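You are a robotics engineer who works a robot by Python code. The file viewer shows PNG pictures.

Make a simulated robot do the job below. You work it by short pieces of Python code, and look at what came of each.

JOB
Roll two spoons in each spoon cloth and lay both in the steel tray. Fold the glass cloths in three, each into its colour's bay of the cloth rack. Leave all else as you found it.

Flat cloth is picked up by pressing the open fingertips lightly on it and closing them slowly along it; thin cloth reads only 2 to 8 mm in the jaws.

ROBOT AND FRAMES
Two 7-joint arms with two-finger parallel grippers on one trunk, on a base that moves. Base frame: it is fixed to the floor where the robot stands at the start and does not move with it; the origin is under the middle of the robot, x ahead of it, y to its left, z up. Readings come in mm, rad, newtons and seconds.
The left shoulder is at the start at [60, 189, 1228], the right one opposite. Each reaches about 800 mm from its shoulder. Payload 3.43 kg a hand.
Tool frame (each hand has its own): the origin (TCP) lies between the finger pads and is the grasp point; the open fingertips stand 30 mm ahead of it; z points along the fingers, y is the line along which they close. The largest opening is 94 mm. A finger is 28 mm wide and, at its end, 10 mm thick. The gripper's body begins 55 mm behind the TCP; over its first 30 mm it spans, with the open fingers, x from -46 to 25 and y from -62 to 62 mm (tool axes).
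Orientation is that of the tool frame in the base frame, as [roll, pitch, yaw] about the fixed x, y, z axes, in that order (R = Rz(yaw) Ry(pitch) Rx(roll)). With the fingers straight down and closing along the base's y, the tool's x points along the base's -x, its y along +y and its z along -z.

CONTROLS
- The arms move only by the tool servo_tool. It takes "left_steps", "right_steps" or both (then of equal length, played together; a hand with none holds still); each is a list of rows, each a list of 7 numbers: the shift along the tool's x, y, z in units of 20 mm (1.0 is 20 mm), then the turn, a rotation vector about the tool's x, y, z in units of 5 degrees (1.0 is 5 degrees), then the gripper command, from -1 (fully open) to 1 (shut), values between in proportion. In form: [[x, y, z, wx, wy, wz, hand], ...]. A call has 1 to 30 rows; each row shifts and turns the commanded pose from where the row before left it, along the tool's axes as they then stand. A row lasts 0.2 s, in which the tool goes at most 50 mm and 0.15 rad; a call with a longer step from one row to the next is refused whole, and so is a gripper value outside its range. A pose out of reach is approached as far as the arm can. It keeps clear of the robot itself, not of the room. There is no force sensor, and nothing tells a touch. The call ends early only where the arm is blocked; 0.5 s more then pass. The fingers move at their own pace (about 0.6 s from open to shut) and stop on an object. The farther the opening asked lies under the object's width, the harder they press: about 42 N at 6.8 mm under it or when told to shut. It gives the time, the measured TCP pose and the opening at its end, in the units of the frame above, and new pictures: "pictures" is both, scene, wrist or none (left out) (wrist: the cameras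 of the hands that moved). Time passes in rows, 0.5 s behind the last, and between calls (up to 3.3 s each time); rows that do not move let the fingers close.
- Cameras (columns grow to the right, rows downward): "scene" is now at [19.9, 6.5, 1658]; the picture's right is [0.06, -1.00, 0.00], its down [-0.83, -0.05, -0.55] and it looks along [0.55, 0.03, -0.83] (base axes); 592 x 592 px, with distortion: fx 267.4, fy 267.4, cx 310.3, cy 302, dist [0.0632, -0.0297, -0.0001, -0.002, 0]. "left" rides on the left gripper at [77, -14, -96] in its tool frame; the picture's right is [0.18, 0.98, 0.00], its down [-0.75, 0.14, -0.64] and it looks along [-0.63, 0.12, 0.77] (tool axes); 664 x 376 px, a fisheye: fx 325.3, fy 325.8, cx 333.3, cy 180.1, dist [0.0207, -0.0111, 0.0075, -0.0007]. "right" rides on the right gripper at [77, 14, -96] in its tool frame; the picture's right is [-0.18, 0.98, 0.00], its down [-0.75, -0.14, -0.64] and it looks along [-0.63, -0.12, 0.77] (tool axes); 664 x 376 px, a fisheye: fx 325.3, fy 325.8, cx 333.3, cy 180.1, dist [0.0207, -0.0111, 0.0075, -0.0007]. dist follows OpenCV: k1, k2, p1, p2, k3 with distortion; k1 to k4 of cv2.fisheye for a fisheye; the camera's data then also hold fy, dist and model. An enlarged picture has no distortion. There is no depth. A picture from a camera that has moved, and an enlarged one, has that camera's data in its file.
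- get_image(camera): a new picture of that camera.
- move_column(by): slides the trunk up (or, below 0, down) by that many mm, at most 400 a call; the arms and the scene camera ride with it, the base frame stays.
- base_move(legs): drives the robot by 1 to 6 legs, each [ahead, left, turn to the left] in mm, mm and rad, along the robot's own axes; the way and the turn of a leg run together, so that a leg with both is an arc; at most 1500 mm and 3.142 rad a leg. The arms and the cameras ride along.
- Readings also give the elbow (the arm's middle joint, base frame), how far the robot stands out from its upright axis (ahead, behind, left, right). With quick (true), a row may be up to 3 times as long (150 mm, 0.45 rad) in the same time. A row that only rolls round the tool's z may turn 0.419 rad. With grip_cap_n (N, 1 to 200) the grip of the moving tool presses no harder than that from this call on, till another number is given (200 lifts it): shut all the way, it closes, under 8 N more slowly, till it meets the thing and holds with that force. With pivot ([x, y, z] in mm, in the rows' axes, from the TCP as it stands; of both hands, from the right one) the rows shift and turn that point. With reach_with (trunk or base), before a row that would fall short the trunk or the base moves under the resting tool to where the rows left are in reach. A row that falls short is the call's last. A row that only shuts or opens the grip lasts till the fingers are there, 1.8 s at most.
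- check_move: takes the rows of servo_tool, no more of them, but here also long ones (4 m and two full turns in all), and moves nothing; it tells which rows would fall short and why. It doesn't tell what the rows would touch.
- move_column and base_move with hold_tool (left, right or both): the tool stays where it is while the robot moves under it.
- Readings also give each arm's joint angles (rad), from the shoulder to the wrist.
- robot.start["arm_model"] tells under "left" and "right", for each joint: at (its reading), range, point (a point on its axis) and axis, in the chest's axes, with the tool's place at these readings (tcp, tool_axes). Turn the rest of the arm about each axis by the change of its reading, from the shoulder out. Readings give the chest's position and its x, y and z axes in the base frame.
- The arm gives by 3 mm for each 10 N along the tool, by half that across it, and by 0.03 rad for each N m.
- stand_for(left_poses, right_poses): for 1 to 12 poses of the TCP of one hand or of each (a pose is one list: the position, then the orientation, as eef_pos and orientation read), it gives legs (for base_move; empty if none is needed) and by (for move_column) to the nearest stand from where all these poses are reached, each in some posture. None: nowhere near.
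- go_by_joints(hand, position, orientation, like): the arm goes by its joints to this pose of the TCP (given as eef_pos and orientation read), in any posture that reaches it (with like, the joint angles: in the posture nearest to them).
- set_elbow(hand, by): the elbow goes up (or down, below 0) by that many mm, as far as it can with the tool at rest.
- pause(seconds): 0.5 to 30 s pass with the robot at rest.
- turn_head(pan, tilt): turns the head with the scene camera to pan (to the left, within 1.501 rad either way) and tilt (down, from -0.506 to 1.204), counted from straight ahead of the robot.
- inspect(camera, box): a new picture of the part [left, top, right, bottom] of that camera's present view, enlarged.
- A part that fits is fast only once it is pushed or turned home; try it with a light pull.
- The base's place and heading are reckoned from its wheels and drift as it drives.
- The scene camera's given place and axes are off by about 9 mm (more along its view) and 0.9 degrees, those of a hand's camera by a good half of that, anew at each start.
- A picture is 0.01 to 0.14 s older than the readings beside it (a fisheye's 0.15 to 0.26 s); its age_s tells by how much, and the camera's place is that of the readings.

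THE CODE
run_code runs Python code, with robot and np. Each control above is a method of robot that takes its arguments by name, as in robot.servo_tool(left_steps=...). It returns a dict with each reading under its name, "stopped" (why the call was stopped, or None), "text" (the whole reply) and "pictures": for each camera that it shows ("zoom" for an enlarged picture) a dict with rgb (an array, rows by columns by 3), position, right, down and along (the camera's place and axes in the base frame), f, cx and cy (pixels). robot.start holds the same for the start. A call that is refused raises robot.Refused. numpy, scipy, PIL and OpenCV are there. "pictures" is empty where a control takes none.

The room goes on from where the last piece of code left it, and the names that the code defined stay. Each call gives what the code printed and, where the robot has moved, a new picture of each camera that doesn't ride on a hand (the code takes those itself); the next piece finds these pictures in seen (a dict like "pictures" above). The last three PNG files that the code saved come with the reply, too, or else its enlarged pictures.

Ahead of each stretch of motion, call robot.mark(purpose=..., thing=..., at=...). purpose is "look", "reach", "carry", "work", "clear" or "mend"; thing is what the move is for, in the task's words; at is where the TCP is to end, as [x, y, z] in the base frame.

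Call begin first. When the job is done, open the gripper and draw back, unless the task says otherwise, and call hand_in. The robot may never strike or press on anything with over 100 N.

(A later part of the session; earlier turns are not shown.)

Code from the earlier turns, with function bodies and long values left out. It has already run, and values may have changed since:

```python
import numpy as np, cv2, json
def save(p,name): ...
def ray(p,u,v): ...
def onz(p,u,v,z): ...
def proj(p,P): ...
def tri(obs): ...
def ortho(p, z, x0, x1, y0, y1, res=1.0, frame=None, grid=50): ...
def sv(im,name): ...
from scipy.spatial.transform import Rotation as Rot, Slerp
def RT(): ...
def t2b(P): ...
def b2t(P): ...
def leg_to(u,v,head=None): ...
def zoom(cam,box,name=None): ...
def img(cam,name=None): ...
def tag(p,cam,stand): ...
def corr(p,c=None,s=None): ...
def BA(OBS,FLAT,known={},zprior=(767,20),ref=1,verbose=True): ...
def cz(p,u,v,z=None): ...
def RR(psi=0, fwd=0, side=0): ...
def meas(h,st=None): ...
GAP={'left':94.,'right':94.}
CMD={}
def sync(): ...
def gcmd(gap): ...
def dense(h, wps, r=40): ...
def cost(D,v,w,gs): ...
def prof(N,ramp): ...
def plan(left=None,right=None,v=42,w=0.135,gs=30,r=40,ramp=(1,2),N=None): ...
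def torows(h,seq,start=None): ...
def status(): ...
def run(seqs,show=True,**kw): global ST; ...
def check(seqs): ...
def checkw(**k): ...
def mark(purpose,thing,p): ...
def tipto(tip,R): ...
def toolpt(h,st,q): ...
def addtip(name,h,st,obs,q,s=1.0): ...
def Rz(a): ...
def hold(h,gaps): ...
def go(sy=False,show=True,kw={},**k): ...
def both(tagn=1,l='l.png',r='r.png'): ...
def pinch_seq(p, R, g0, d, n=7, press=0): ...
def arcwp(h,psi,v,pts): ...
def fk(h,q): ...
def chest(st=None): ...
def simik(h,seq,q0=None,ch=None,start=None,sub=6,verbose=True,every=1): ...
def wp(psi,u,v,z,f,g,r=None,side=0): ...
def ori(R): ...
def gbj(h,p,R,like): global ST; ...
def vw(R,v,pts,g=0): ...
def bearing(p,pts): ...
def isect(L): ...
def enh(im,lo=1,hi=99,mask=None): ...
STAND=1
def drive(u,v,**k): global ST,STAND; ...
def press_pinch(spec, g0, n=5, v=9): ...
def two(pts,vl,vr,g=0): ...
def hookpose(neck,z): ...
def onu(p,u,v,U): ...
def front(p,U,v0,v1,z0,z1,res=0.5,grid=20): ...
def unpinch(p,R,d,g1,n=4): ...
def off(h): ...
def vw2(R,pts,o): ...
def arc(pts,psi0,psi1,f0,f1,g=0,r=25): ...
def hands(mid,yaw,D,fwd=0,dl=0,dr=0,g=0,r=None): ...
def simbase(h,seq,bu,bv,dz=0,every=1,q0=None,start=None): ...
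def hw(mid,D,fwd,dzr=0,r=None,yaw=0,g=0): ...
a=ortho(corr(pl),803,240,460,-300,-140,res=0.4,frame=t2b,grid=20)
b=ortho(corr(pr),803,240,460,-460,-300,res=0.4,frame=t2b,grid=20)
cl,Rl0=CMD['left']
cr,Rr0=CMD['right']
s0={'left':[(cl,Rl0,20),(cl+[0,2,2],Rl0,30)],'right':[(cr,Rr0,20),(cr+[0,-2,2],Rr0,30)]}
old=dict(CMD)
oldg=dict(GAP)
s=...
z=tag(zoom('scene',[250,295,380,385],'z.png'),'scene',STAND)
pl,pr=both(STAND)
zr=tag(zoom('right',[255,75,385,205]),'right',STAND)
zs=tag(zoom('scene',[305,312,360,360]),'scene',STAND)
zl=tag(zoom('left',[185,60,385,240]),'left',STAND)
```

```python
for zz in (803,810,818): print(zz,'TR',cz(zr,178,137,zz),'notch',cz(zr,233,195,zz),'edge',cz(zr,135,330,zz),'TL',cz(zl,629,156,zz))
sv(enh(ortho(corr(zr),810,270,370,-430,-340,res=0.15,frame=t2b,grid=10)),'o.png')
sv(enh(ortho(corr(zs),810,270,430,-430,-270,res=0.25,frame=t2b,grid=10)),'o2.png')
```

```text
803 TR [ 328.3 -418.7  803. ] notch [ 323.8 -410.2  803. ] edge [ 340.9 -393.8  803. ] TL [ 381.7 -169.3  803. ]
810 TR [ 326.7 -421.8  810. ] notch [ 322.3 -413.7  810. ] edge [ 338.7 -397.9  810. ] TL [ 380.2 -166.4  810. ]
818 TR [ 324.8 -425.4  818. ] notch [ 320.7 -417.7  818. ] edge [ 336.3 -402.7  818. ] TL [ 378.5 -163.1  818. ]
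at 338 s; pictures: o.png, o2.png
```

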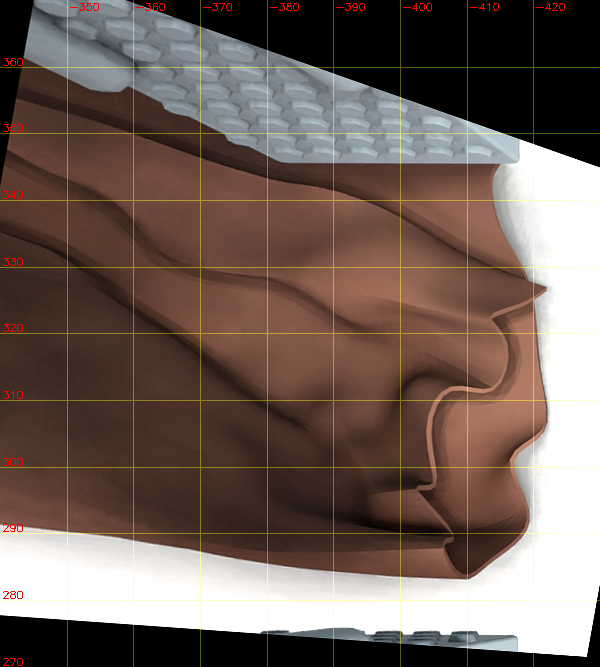

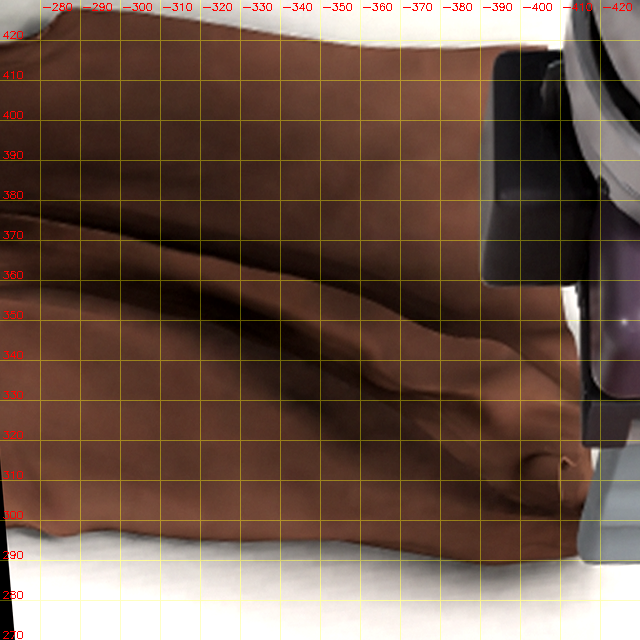

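```python
sv(enh(ortho(corr(pl),803,280,420,-260,-150,res=0.2,frame=t2b,grid=10)),'o.png')
sv(enh(ortho(corr(z),804,280,440,-300,-150,res=0.25,frame=t2b,grid=10)),'o2.png')
```

```text
at 338 s; pictures: o.png, o2.png
```

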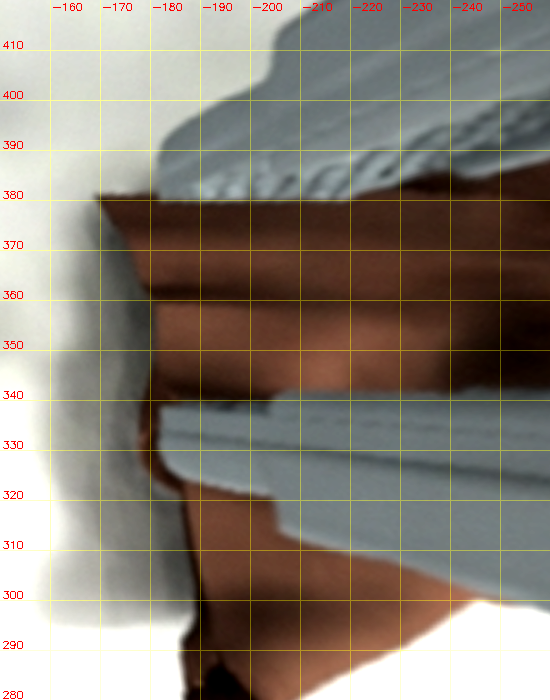

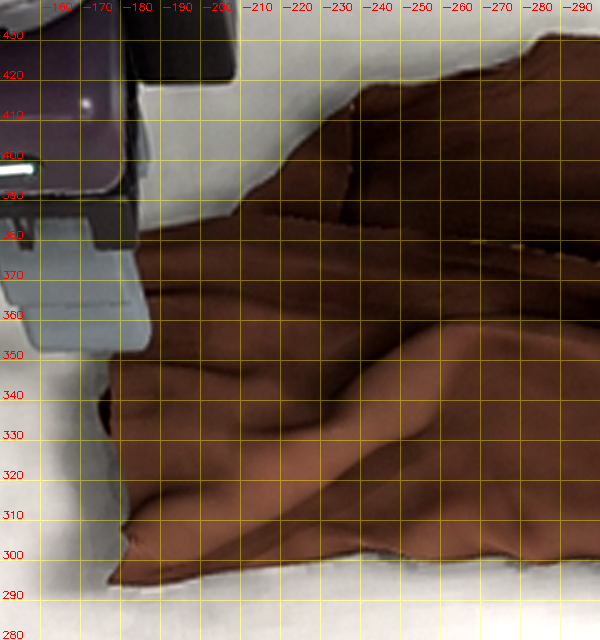

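```python
Rl=RR(-90);Rr=RR(90)
pL=np.array([368,-185,829.3]);pR=np.array([324,-411,834.5])
mark('mend','brown spoon cloth',pR)
s=plan(left=[(pL+[0,0,20],Rl,22,10),(pL,Rl,22)],right=[(pR+[0,0,22],Rr,31,10),(pR,Rr,31)],v=11,ramp=(1,2))
ok=run(s)
zr=tag(zoom('right',[250,60,400,210]),'right',STAND); sv(enh(zr['rgb']),'zr.png')
zl=tag(zoom('left',[255,60,405,210]),'left',STAND); sv(enh(zl['rgb']),'zl.png')
```

```text
left at [ 367.8 -186.1  832.9] err [-0.2 -1.1  3.6] rot err [-0.2  0.3  0. ] gap 22.2 q [-0.16, 1.06, 0.45, 1.3, 0.01, 0.34, -1.44]
right at [ 322.3 -410.1  835.8] err [-1.7  0.9  1.3] rot err [0.1 0.2 0.1] gap 30.6 q [-0.23, 0.92, 0.61, 1.41, 0.0, 0.21, -1.34]
t 339.2 stopped None base [-106.  -311.1] chest z 1228.1 out [525.0, 265.0, 264.0, 267.0]
at 339 s; pictures: scene, zr.png, zl.png
```

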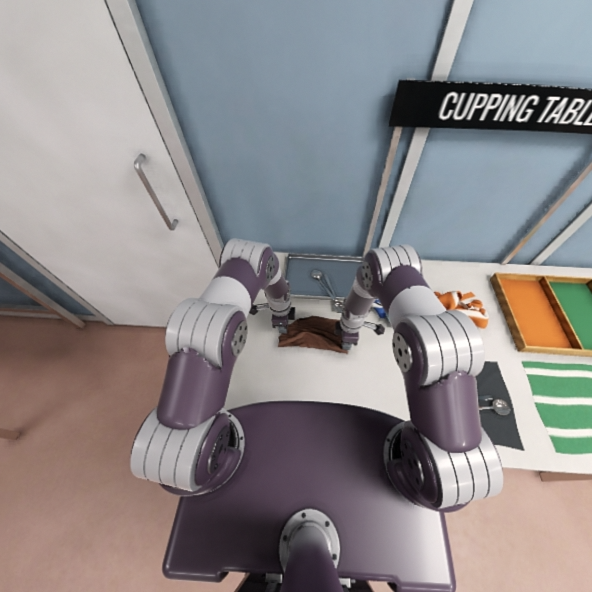

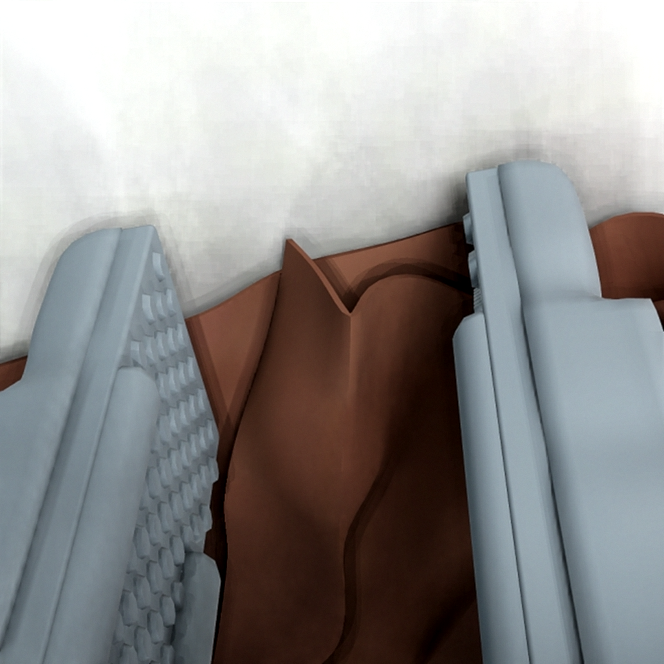

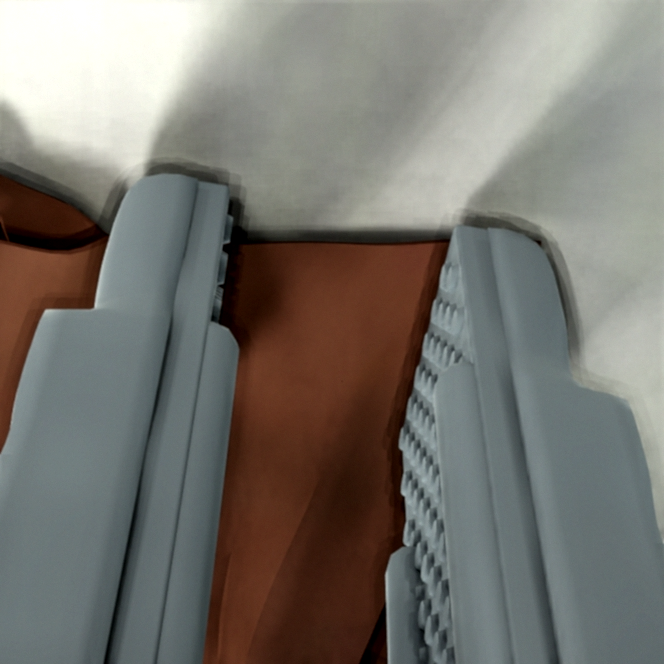

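```python
for zz in (803,806,810,814): print(zz,cz(zr,289,240,zz))
s={'left':pinch_seq(CMD['left'][0]+[0,0,0.5],Rl,22,[-0.6,0,0],n=5),'right':pinch_seq(CMD['right'][0]+[0,0,-1.5],Rr,31,[-0.5,0,0],n=5)}
ok=run(s)
zr=tag(zoom('right',[230,60,410,240]),'right',STAND); sv(enh(zr['rgb']),'zr.png')
zl=tag(zoom('left',[245,60,425,240]),'left',STAND); sv(enh(zl['rgb']),'zl.png')
```

```text
803 [ 326.6 -419.6  803. ]
806 [ 326.2 -421.1  806. ]
810 [ 325.6 -423.1  810. ]
814 [ 324.9 -425.2  814. ]
left at [ 363.7 -184.2  831.1] err [1.1 0.8 1.3] rot err [-0.1 -0.   0.2] gap 1.9 q [-0.16, 1.04, 0.47, 1.32, 0.0, 0.31, -1.42]
right at [ 317.  -412.4  834.9] err [-0.2 -1.4  1.9] rot err [0.2 0.1 0.1] gap 1.9 q [-0.23, 0.9, 0.62, 1.43, 0.01, 0.19, -1.34]
t 341.2 stopped None base [-106.  -311.1] chest z 1227.9 out [519.0, 265.0, 264.0, 268.0]
at 341 s; pictures: scene, zr.png, zl.png
```

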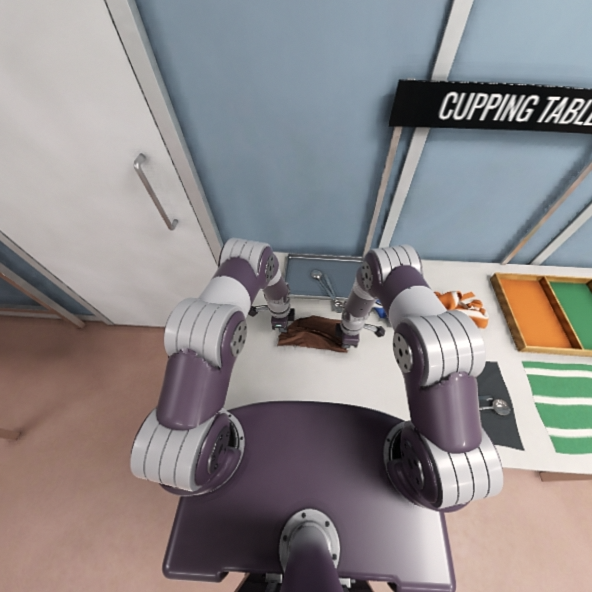

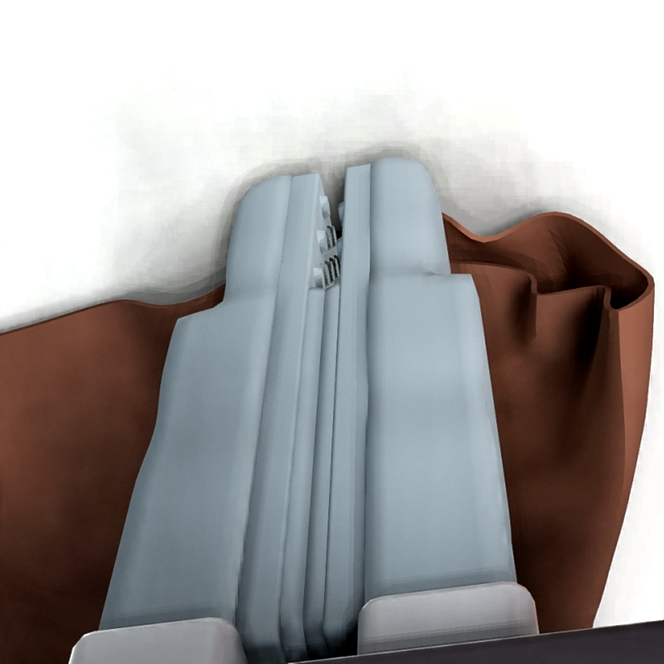

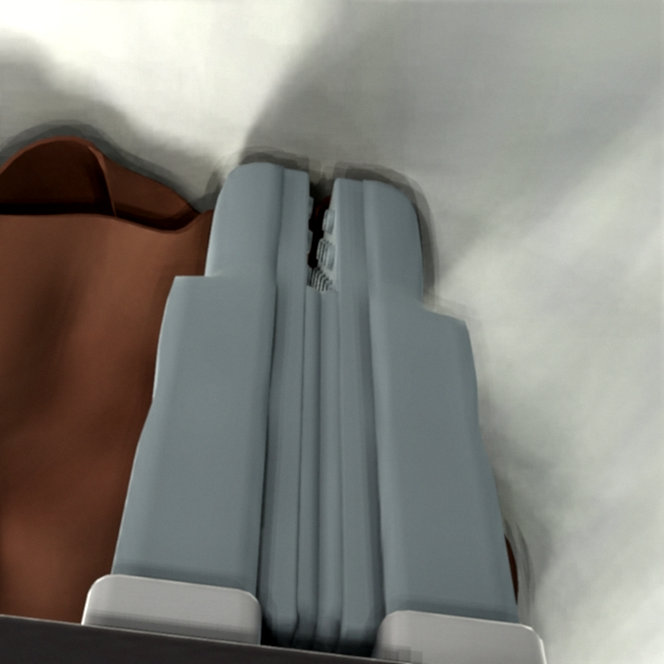

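```python
Lw=[wp(-92,368,-184,880,0,0,40),wp(-90,415,-180,1085,10,0)]
Rw=[wp(88,335,-415,880,0,0,40),wp(90,415,-416,1085,10,0)]
s=plan(left=Lw,right=Rw,v=36,ramp=(2,3))
for h in s: simik(h,s[h],every=3)
mark('mend','brown spoon cloth',Rw[-1][0])
ok=run(s)
z=tag(zoom('scene',[230,215,400,380],'z.png'),'scene',STAND)
pl,pr=both(STAND)
```

```text
l 0 [363.0, -185.0, 841.0] [-0.16, 1.01, 0.47, 1.34, 0.0, 0.32, -1.43] 
l 3 [373.0, -184.0, 931.0] [-0.15, 0.78, 0.44, 1.48, -0.0, 0.43, -1.46] 
l 6 [393.0, -182.0, 1031.0] [-0.15, 0.56, 0.37, 1.57, -0.02, 0.54, -1.43] 
l 9 [408.0, -180.0, 1106.0] [-0.14, 0.45, 0.3, 1.57, -0.03, 0.67, -1.42] 
l 10 [410.0, -180.0, 1115.0] [-0.14, 0.44, 0.29, 1.56, -0.03, 0.68, -1.42] 
r 0 [320.0, -412.0, 844.0] [-0.23, 0.88, 0.61, 1.44, -0.01, 0.21, -1.31] 
r 3 [344.0, -415.0, 934.0] [-0.21, 0.66, 0.55, 1.55, -0.02, 0.37, -1.3] 
r 6 [380.0, -416.0, 1033.0] [-0.2, 0.49, 0.45, 1.58, -0.05, 0.53, -1.3] 
r 9 [407.0, -416.0, 1106.0] [-0.19, 0.41, 0.35, 1.53, -0.06, 0.68, -1.32] 
r 10 [410.0, -416.0, 1115.0] [-0.19, 0.41, 0.34, 1.53, -0.06, 0.69, -1.32] 
left at [ 409.2 -179.1 1114.2] err [-0.6  0.9 -0.3] rot err [ 0.   0.2 -0.1] gap 1.9 q [-0.14, 0.43, 0.3, 1.56, -0.03, 0.68, -1.42]
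right at [ 408.8 -417.4 1115.9] err [-1.  -1.4  1.4] rot err [0.1 0.1 0.2] gap 1.9 q [-0.18, 0.4, 0.35, 1.53, -0.05, 0.7, -1.34]
t 343.9 stopped None base [-106.  -311.1] chest z 1228.5 out [555.0, 265.0, 263.0, 265.0]
at 344 s; pictures: scene, z.png, l.png, r.png
```

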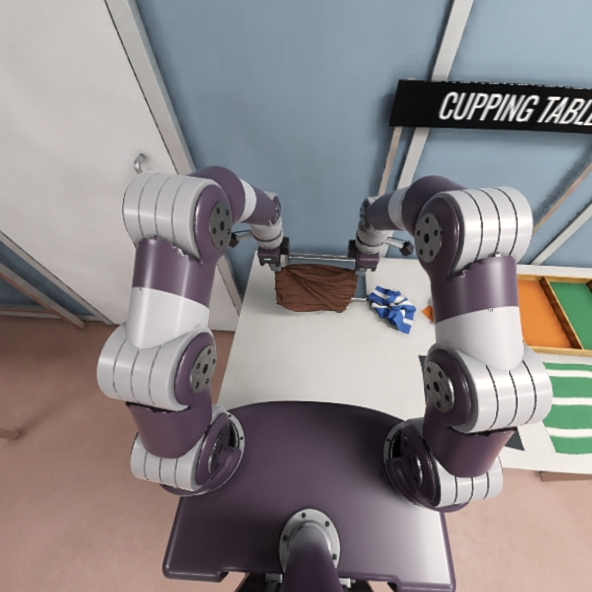

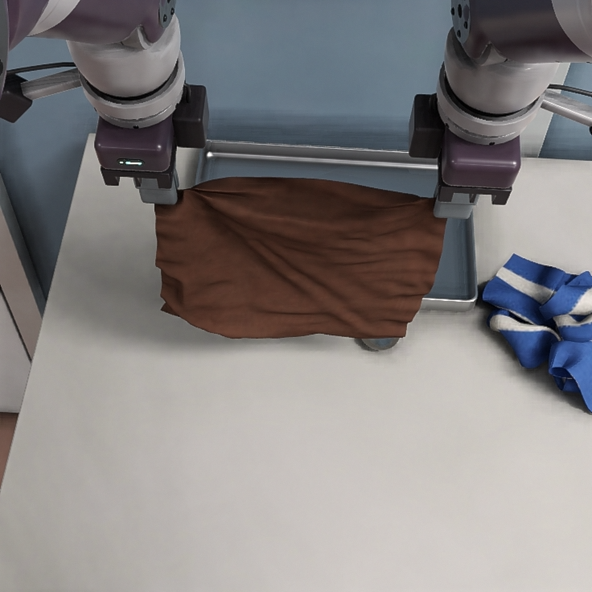

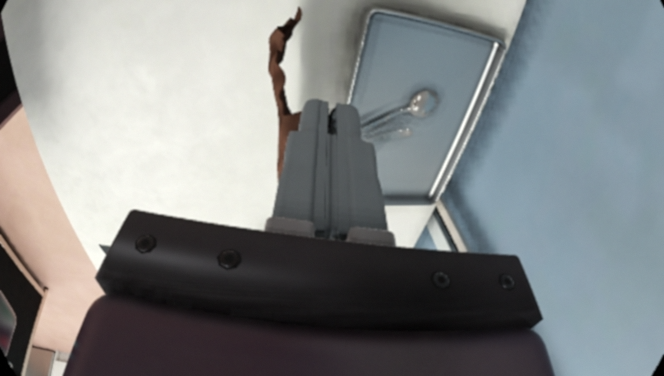

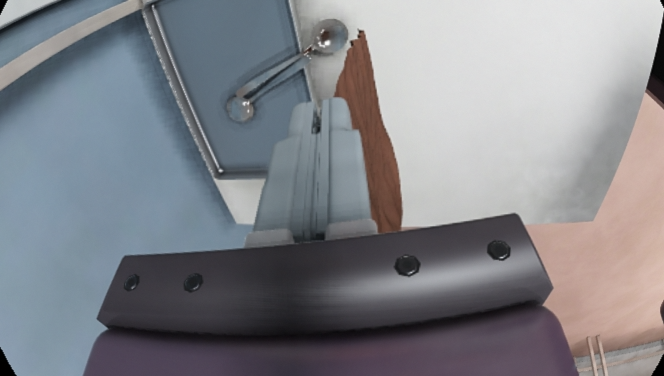

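```python
sv(enh(front(z,400,-460,-130,800,1110,res=0.5,grid=20)),'o.png')
zl=tag(zoom('left',[235,0,345,110]),'left',STAND); sv(enh(zl['rgb']),'zl.png')
zs=tag(zoom('scene',[268,280,313,320]),'scene',STAND); sv(enh(zs['rgb']),'zs.png')
```

```text
at 346 s; pictures: o.png, zl.png, zs.png
```

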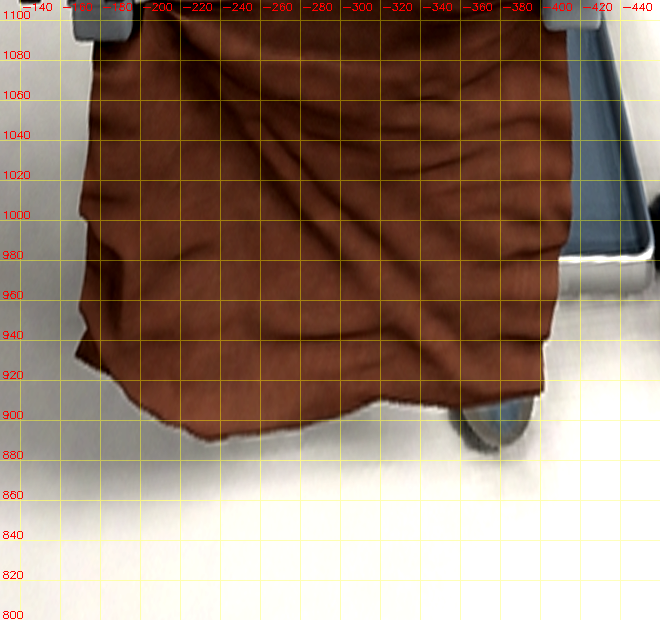

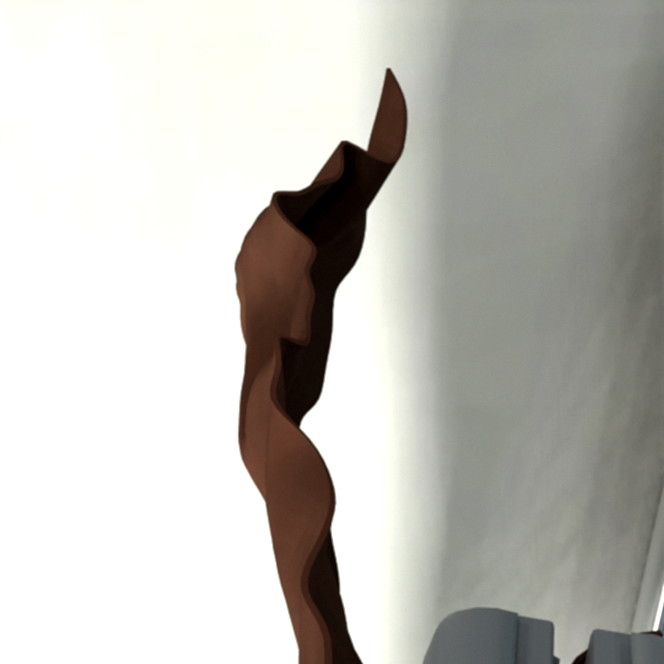

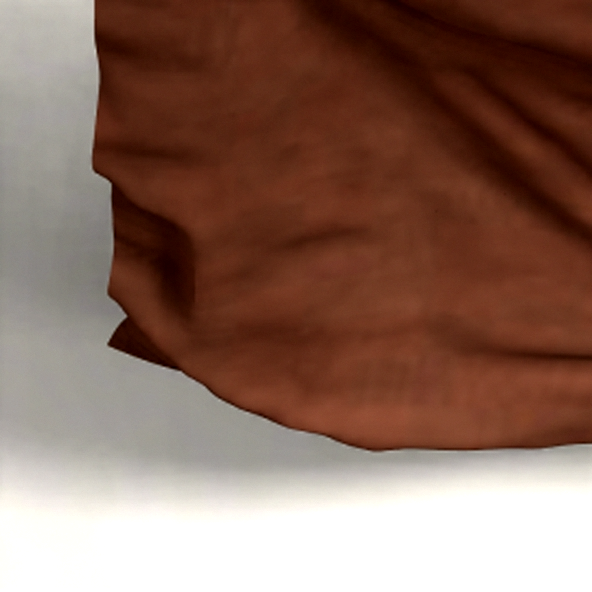

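```python
Lw=[wp(-90,428,-182,1035,3,0,25),wp(-90,400,-182,990,0,0,30),wp(-90,205,-184,815,0,0,20),wp(-90,182,-184,801,0,0)]
Rw=[wp(90,428,-419,1035,3,0,25),wp(90,400,-419,990,0,0,30),wp(90,205,-422,815,0,0,20),wp(90,182,-423,801,0,0)]
s=plan(left=Lw,right=Rw,v=30,ramp=(1,3))
for h in s: simik(h,s[h],every=2)
r=check(s)
```

```text
l 0 [415.0, -181.0, 1100.0] [-0.14, 0.49, 0.29, 1.51, -0.03, 0.71, -1.43] 
l 2 [413.0, -182.0, 1043.0] [-0.14, 0.66, 0.3, 1.41, -0.0, 0.74, -1.45] 
l 4 [375.0, -182.0, 997.0] [-0.15, 0.64, 0.4, 1.52, 0.0, 0.59, -1.44] 
l 6 [330.0, -183.0, 957.0] [-0.16, 0.61, 0.5, 1.64, 0.0, 0.39, -1.42] 
l 8 [285.0, -183.0, 917.0] [-0.19, 0.61, 0.6, 1.73, 0.0, 0.2, -1.4] 
l 10 [241.0, -184.0, 877.0] [-0.21, 0.64, 0.74, 1.75, 0.06, 0.01, -1.44] 
l 12 [201.0, -184.0, 843.0] [-0.24, 0.44, 1.26, 1.44, 0.16, 0.0, -1.5] 
l 14 [182.0, -184.0, 831.0] [-0.26, 0.36, 1.45, 1.33, 0.18, 0.0, -1.5] 
r 0 [415.0, -417.0, 1100.0] [-0.18, 0.47, 0.34, 1.47, -0.04, 0.72, -1.34] 
r 2 [413.0, -419.0, 1043.0] [-0.17, 0.63, 0.35, 1.38, -0.01, 0.75, -1.38] 
r 4 [375.0, -419.0, 997.0] [-0.18, 0.61, 0.44, 1.49, -0.0, 0.6, -1.37] 
r 6 [330.0, -420.0, 957.0] [-0.2, 0.58, 0.55, 1.61, -0.0, 0.4, -1.35] 
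r 8 [285.0, -421.0, 917.0] [-0.23, 0.58, 0.66, 1.69, -0.01, 0.21, -1.32] 
r 10 [241.0, -421.0, 877.0] [-0.27, 0.62, 0.77, 1.73, -0.05, 0.02, -1.24] 
r 12 [201.0, -422.0, 843.0] [-0.3, 0.44, 1.26, 1.44, -0.15, 0.01, -1.1] 
r 14 [182.0, -423.0, 831.0] [-0.33, 0.36, 1.44, 1.33, -0.16, 0.01, -1.07] 
15 rows: every row is in reach
at 346 s; pictures: scene
```

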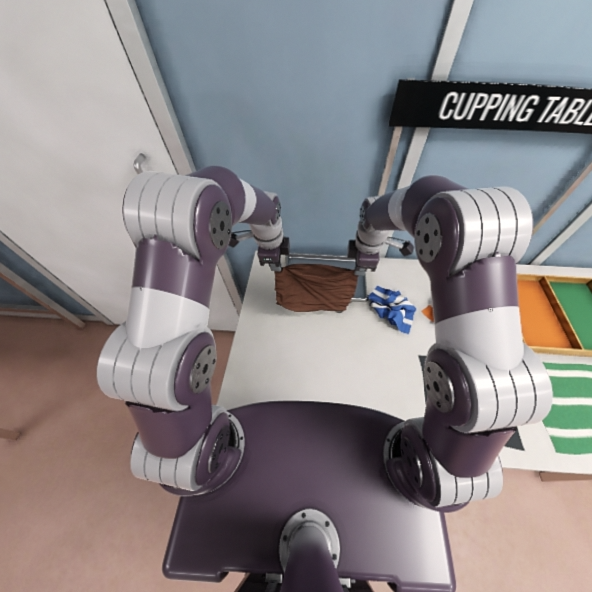

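```python
mark('mend','brown spoon cloth',Rw[-1][0])
ok=run(s)
z=tag(zoom('scene',[240,290,390,410],'z.png'),'scene',STAND)
pl,pr=both(STAND)
```

```text
left at [ 181.5 -183.3  832.8] err [-0.5  0.7  1.8] rot err [ 0.  -0.3  0. ] gap 1.9 q [-0.27, 0.75, 0.82, 1.81, 0.01, -0.25, -1.32]
right at [ 180.9 -425.   833.2] err [-1.1 -2.   2.2] rot err [-0.1 -0.1  0.1] gap 1.9 q [-0.32, 0.76, 0.81, 1.82, 0.02, -0.24, -1.25]
t 348.9 stopped None base [-106.  -311.1] chest z 1228.4 out [384.0, 265.0, 270.0, 272.0]
at 349 s; pictures: scene, z.png, l.png, r.png
```

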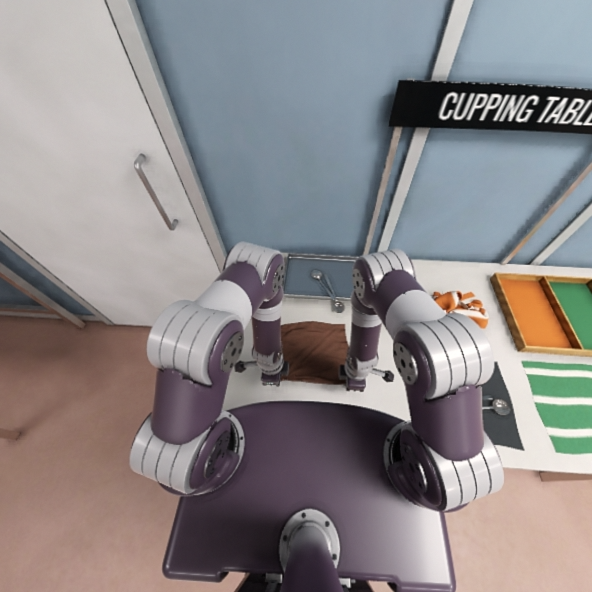

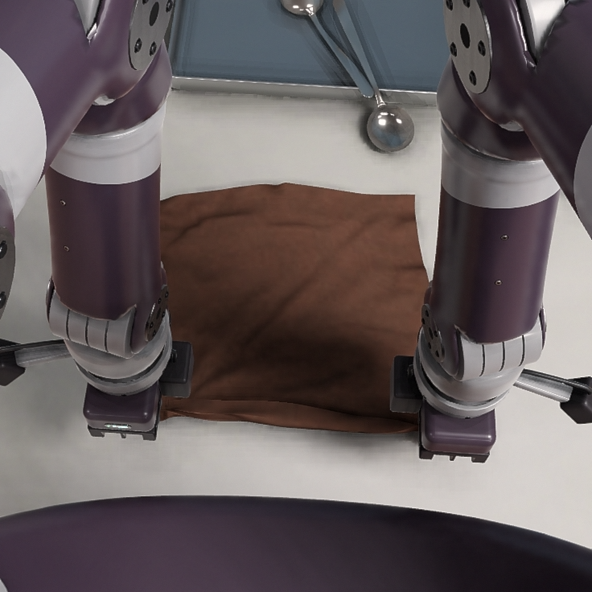

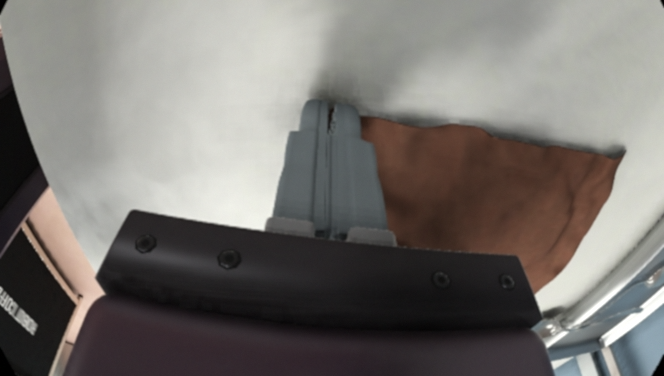

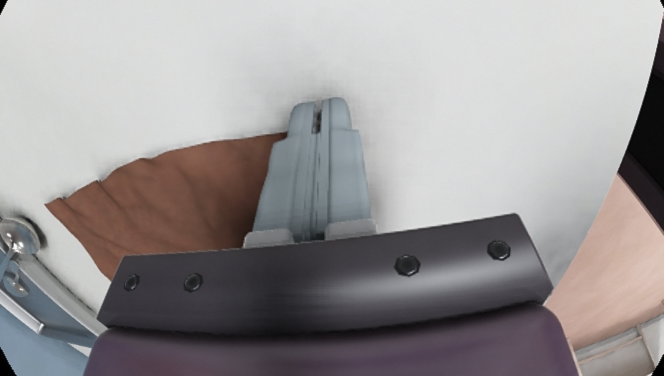

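```python
sv(enh(ortho(corr(z),802,150,450,-470,-130,res=0.5,frame=t2b,grid=20)),'o.png')
zs=tag(zoom('scene',[298,260,358,320],'zs.png'),'scene',STAND)
sv(ortho(corr(zs),812,440,690,-440,-240,res=0.3,frame=t2b,grid=20),'o2.png')
print('FL',cz(pl,626,149,801),'FR',cz(pr,46,204,801))
```

```text
FL [ 371.5 -153.7  801. ] FR [ 408.3 -406.6  801. ]
at 349 s; pictures: o.png, zs.png, o2.png
```

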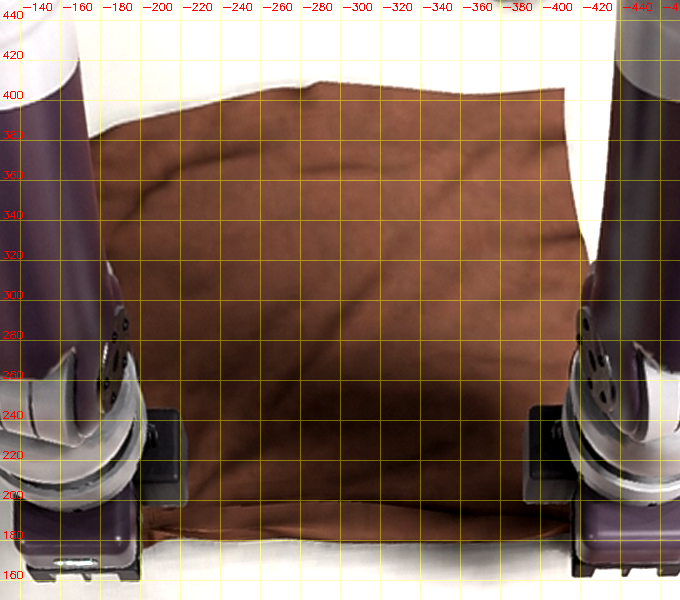

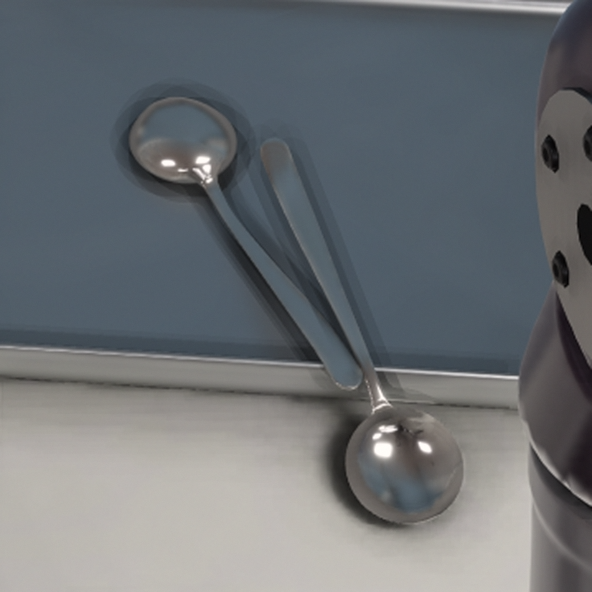

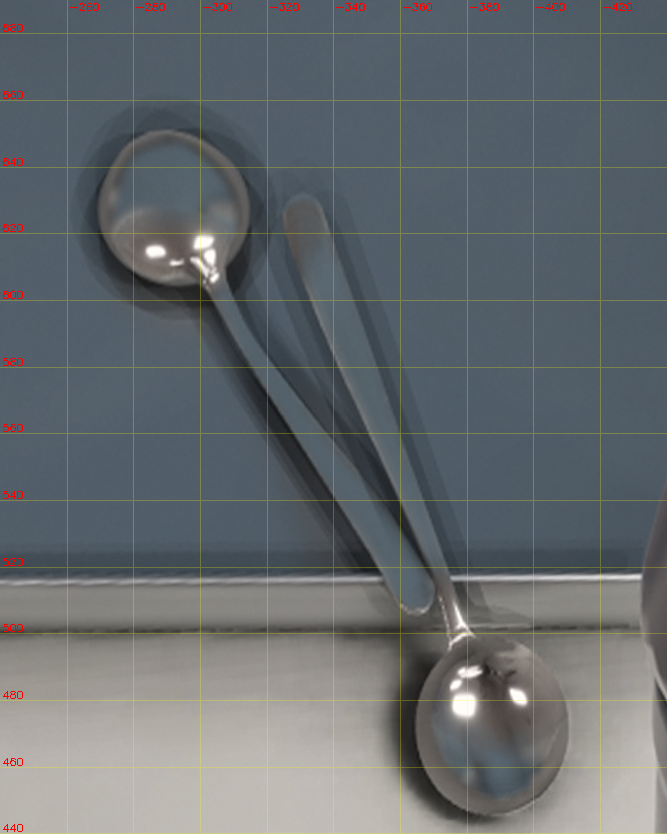

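```python
mark('mend','spoon',[520,-372,925])
cl,Rl0=CMD['left'];cr,Rr0=CMD['right']
s0={'left':[(cl+[-3,0,0],Rl0,12),(cl+[-6,0,2],Rl0,20)],'right':[(cr+[-3,0,0],Rr0,12),(cr+[-6,0,2],Rr0,20)]}
old=dict(CMD);oldg=dict(GAP)
for h in s0: CMD[h]=s0[h][-1][:2];GAP[h]=20
s=plan(left=[(cl+[-6,4,45],None,22,25),([290,-105,900],RR(-90),22)],right=[(cr+[-6,-3,50],None,22,30),([465,-385,930],RR(30),26)],v=38,w=0.14)
CMD.update(old);GAP.update(oldg)
s={h:s0[h]+s[h] for h in s}
for h in s: simik(h,s[h],every=2)
ok=run(s,show=False)
drive(-50,-311)
pr=tag(img('right','r.png'),'right',STAND)
zs=tag(zoom('scene',[240,255,390,405],'zs.png'),'scene',STAND)
```

```text
l 0 [179.0, -184.0, 831.0] [-0.27, 0.76, 0.82, 1.8, -0.0, -0.25, -1.31] 
l 2 [176.0, -183.0, 842.0] [-0.27, 0.72, 0.82, 1.84, -0.0, -0.24, -1.31] 
l 4 [185.0, -174.0, 875.0] [-0.22, 0.61, 0.79, 1.92, -0.01, -0.18, -1.36] 
l 6 [214.0, -155.0, 884.0] [-0.13, 0.61, 0.73, 1.88, -0.01, -0.08, -1.45] 
l 8 [245.0, -135.0, 890.0] [-0.05, 0.68, 0.59, 1.88, -0.11, -0.01, -1.43] 
l 10 [275.0, -115.0, 897.0] [0.01, 1.11, -0.22, 2.24, -0.16, 0.01, -1.43] 
l 12 [290.0, -105.0, 900.0] [0.04, 1.12, -0.23, 2.19, 0.01, 0.07, -1.64] 
r 0 [179.0, -423.0, 831.0] [-0.33, 0.77, 0.81, 1.81, 0.0, -0.25, -1.23] 
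r 2 [176.0, -424.0, 851.0] [-0.33, 0.69, 0.81, 1.88, 0.0, -0.23, -1.23] 
r 4 [215.0, -420.0, 888.0] [-0.29, 0.61, 0.71, 1.88, 0.02, -0.06, -1.14] 
r 6 [287.0, -410.0, 900.0] [-0.26, 1.12, -0.24, 2.18, -0.01, 0.08, -0.89] 
r 8 [358.0, -400.0, 912.0] [-0.23, 1.2, -0.32, 1.92, -0.0, 0.34, -0.66] 
r 10 [429.0, -390.0, 924.0] [-0.22, 1.33, -0.39, 1.59, -0.0, 0.61, -0.42] 
r 12 [465.0, -385.0, 930.0] [-0.21, 1.43, -0.42, 1.37, -0.0, 0.76, -0.3] 
[55.95871382219894, -0.7608651834429594, 0.0]
left at [ 346.5 -103.1  901.4] err [0. 0. 0.] rot err [0. 0. 0.] gap 21.9 q [0.05, 0.71, 0.51, 1.78, 0.0, 0.14, -1.63]
right at [ 521.9 -384.1  929.6] err [0. 0. 0.] rot err [0. 0. 0.] gap 25.7 q [-0.21, 1.11, 0.21, 1.04, -0.0, 0.78, -0.29]
t 353.9 stopped None base [ -50.8 -314.4] chest z 1229.1 out [619.0, 258.0, 309.0, 266.0]
at 354 s; pictures: scene, r.png, zs.png
```

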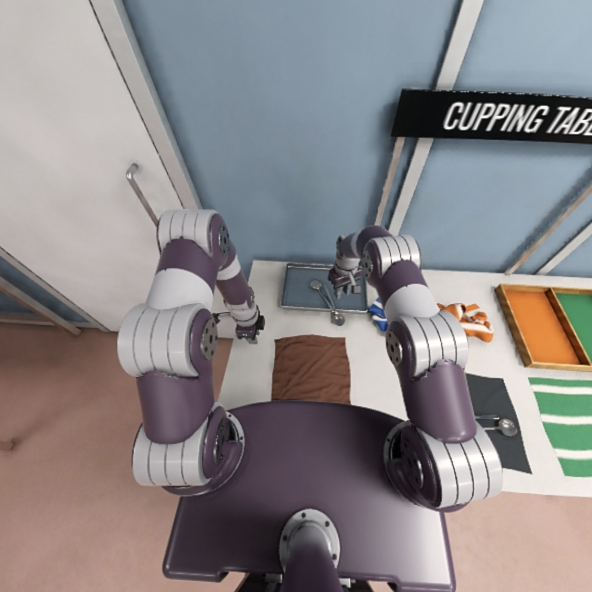

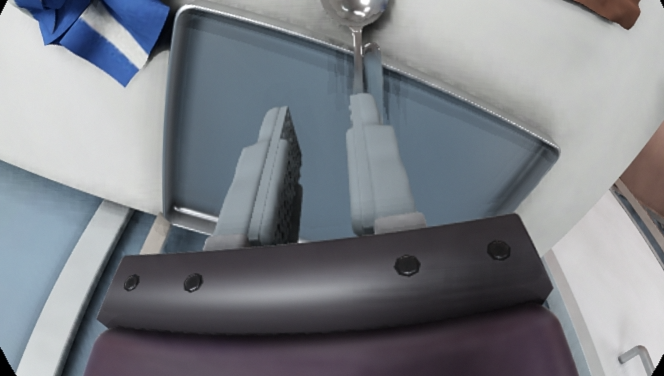

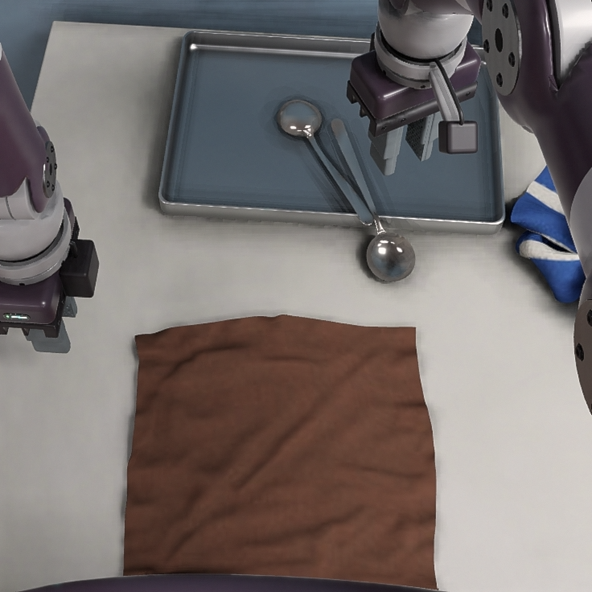

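```python
pl=tag(img('left','l.png'),'left',STAND)
zs=tag(zoom('scene',[300,272,356,328],'zs.png'),'scene',STAND)
zr=tag(zoom('right',[300,0,420,120],'zr.png'),'right',STAND)
print(proj(corr(pl),t2b(np.array([[475,-388,805],[600,-330,830]]))))
```

```text
[[388.1 310.9]
 [497.3 307.6]]
at 354 s; pictures: l.png, zs.png, zr.png
```

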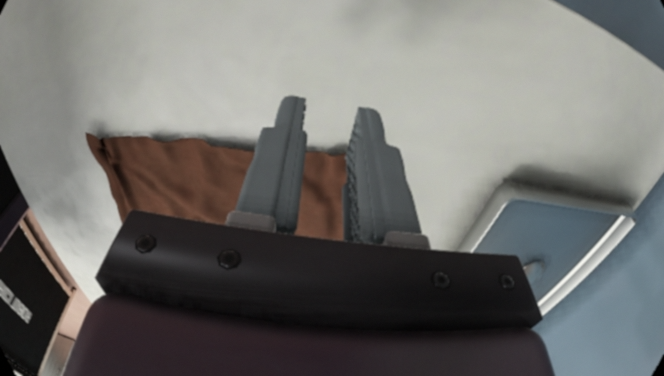

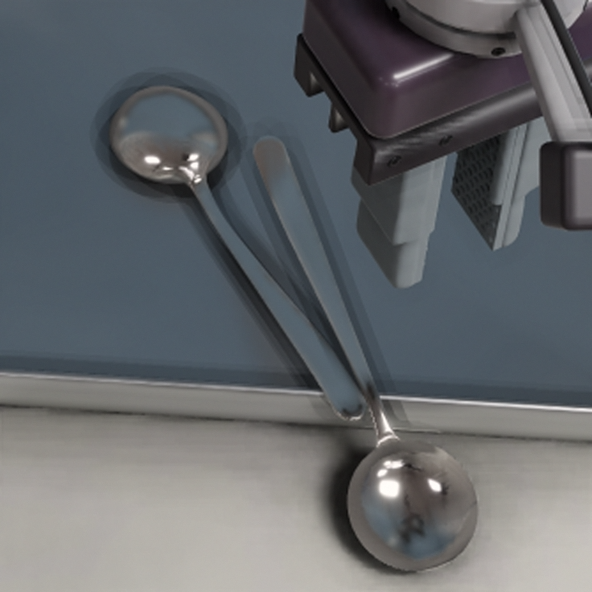

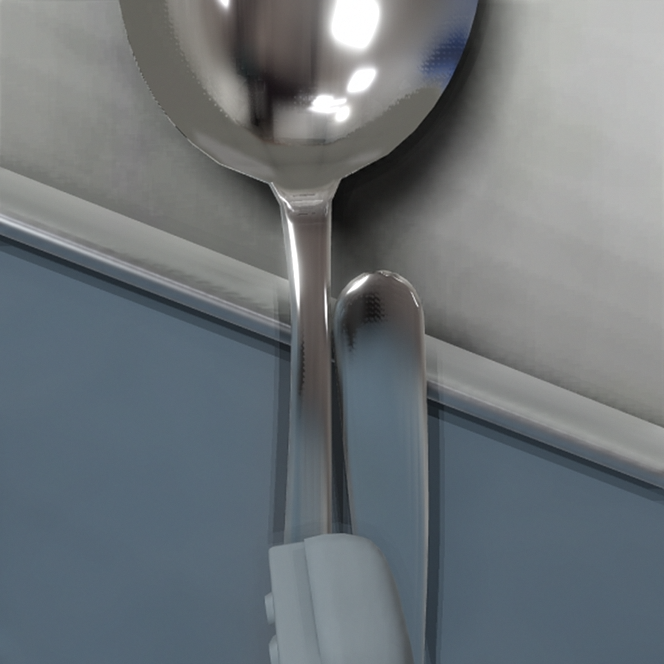

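```python
def T(*obs):
    X,r=tri([(corr(p),u,v) for p,u,v in obs]); return np.round(b2t(X),1),r
print('A junction',T((zs,387,440),(zr,305,185)))
print('B tip',T((zs,353,418),(zr,380,272)))
print('A rim',T((zs,371,396),(zr,311,335)))
for zz in (805,815,825,835,845,855): print(zz,'A tip',cz(zs,268,138,zz),'A bowl far',cz(zs,432,570,zz),'B bowl',cz(zs,168,133,zz),'B junction',cz(zs,195,180,zz), 'A handle zr',cz(zr,308,535,zz))
```

```text
A junction (array([ 487.6, -377.5,  829.5]), [0.6, 0.6])
B tip (array([ 493. , -365.3,  833.3]), [0.8, 0.8])
A rim (array([ 502.6, -371. ,  834. ]), [0.3, 0.3])
805 A tip [ 635.1 -330.8  805. ] A bowl far [ 451.1 -395.8  805. ] B bowl [ 634.3 -292.2  805. ] B junction [ 612.8 -303.8  805. ] A handle zr [ 539.5 -354.3  805. ]
815 A tip [ 627.5 -330.5  815. ] A bowl far [ 445.6 -394.7  815. ] B bowl [ 626.7 -292.3  815. ] B junction [ 605.4 -303.8  815. ] A handle zr [ 535.4 -356.6  815. ]
825 A tip [ 619.9 -330.2  825. ] A bowl far [ 440.1 -393.7  825. ] B bowl [ 619.1 -292.5  825. ] B junction [ 598.1 -303.9  825. ] A handle zr [ 531.3 -359.   825. ]
835 A tip [ 612.3 -329.9  835. ] A bowl far [ 434.6 -392.7  835. ] B bowl [ 611.6 -292.6  835. ] B junction [ 590.7 -303.9  835. ] A handle zr [ 527.2 -361.3  835. ]
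845 A tip [ 604.7 -329.6  845. ] A bowl far [ 429.1 -391.6  845. ] B bowl [ 604.  -292.8  845. ] B junction [ 583.4 -303.9  845. ] A handle zr [ 523.1 -363.6  845. ]
855 A tip [ 597.1 -329.3  855. ] A bowl far [ 423.6 -390.6  855. ] B bowl [ 596.4 -292.9  855. ] B junction [ 576.  -303.9  855. ] A handle zr [ 519. -366.  855.]
at 354 s; pictures: none, as the robot has not moved
```

```python
def RD(psi,lean): return Rot.from_euler('z',psi,degrees=True).as_matrix()@RR(0,lean)
RA=RD(22,15); gA=np.array([570,-344,838.])
w=(tipto(gA-RA[:,2]*26,RA),RA,26)
mark('mend','spoon',w[0])
s=plan(right=[w],v=22); simik('right',s['right'],every=2)
ok=run(s)
pr2=tag(img('right','r.png'),'right',STAND)
zr2=tag(zoom('right',[260,0,400,140],'zr.png'),'right',STAND)
```

```text
r 0 [527.0, -379.0, 924.0] [-0.22, 1.13, 0.21, 1.03, 0.01, 0.73, -0.27] 
r 2 [547.0, -359.0, 903.0] [-0.24, 1.16, 0.25, 1.01, 0.05, 0.54, -0.21] 
r 4 [557.0, -349.0, 892.0] [-0.25, 1.18, 0.26, 1.0, 0.07, 0.44, -0.18] 
left at [ 346.1 -103.   901.6] err [-0.4  0.   0.2] rot err [0. 0. 0.] gap 21.9 q [0.05, 0.71, 0.51, 1.78, 0.0, 0.14, -1.63]
right at [ 556.7 -349.5  894.3] err [ 0.2 -0.   2.2] rot err [ 0.   0.1 -0.1] gap 25.7 q [-0.25, 1.17, 0.26, 1.0, 0.08, 0.44, -0.18]
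t 355.3 stopped None base [ -50.8 -314.4] chest z 1229.1 out [639.0, 258.0, 309.0, 268.0]
at 355 s; pictures: scene, r.png, zr.png
```

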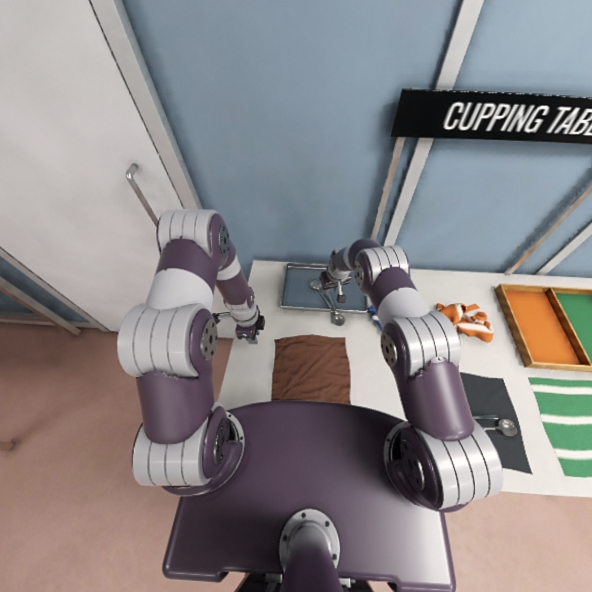

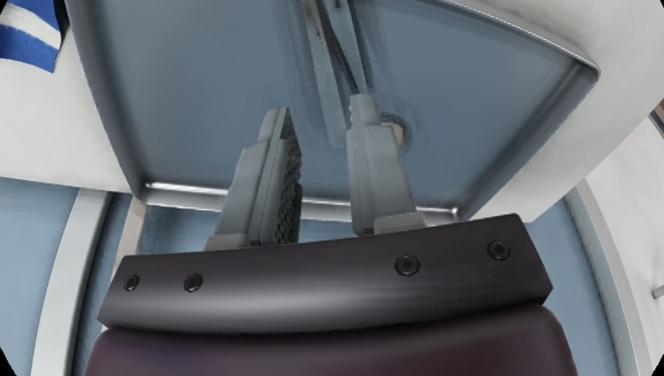

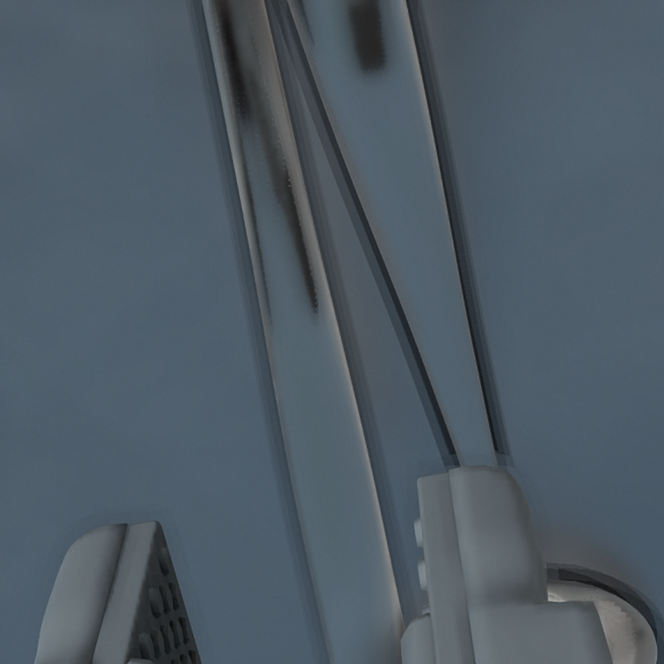

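```python
zr3=tag(zoom('right',[300,90,380,170]),'right',STAND); sv(np.clip((zr3['rgb'].astype(float)-50)*3,0,255).astype(np.uint8),'zr.png')
```

```text
at 355 s; pictures: zr.png
```

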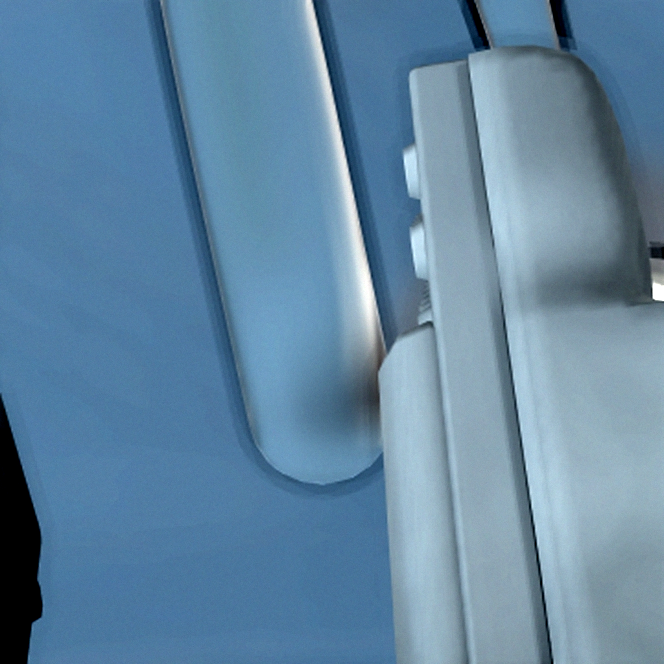

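```python
print(T((zs,268,138),(zr3,330,484)))
print(b2t(corr(zr3)['position']))
for zz in (825,835,845,855): print(zz,cz(zr3,330,484,zz),cz(zr2,300,300,zz),cz(zr2,235,10,zz),'w',np.linalg.norm(cz(zr3,215,265,zz)-cz(zr3,360,235,zz)))
for zz in (812,820,828): print('B',zz,cz(zr2,475,455,zz),cz(zr2,400,200,zz),cz(zr2,350,10,zz),'w',np.linalg.norm(cz(zr2,290,15,zz)-cz(zr2,408,0,zz)))
```

```text
(array([ 608.4, -328.9,  838.4]), [1.4, 1.4])
[ 458.1 -370.8  970.8]
825 [ 621.8 -324.   825. ] [ 550.7 -349.7  825. ] [ 519.8 -362.   825. ] w 11.998376220459475
835 [ 610.6 -327.2  835. ] [ 544.4 -351.1  835. ] [ 515.6 -362.6  835. ] w 11.175651006368662
845 [ 599.4 -330.4  845. ] [ 538.  -352.6  845. ] [ 511.3 -363.2  845. ] w 10.352925792277853
855 [ 588.1 -333.6  855. ] [ 531.7 -354.   855. ] [ 507.1 -363.8  855. ] w 9.53020057818694
B 812 [ 579.6 -317.5  812. ] [ 543.2 -338.   812. ] [ 522.9 -348.8  812. ] w 13.149740281463686
B 820 [ 573.5 -320.1  820. ] [ 538.9 -339.7  820. ] [ 519.6 -349.9  820. ] w 12.487439090933195
B 828 [ 567.4 -322.8  828. ] [ 534.6 -341.3  828. ] [ 516.4 -351.   828. ] w 11.825137900402758
at 355 s; pictures: none, as the robot has not moved
```

```python
RA=RD(22.3,10); gA=np.array([568,-342.5,838.])
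pA=tipto(gA+RA[:,2]*6.5,RA)-[0,0,1.5]
mark('mend','spoon',pA)
s=plan(right=[(pA-RA[:,2]*16,RA,24,8),(pA,RA,24)],v=10,ramp=(1,2))
s['right']+=[(pA,RA,14),(pA,RA,0),(pA,RA,0)]
ok=run(s)
pr2=tag(img('right','r.png'),'right',STAND)
zs2=tag(zoom('scene',[300,272,356,328],'zs.png'),'scene',STAND)
```

```text
left at [ 346.1 -103.   901.6] err [-0.4  0.   0.2] rot err [0. 0. 0.] gap 21.9 q [0.05, 0.71, 0.51, 1.78, 0.0, 0.14, -1.63]
right at [ 563.8 -343.8  860.4] err [-0.5  0.3  0.8] rot err [-0.2  0.   0.1] gap 0.0 q [-0.26, 1.4, 0.15, 0.79, 0.03, 0.63, -0.14]
t 357.7 stopped None base [ -50.8 -314.4] chest z 1229.1 out [652.0, 258.0, 309.0, 268.0]
at 358 s; pictures: scene, r.png, zs.png
```

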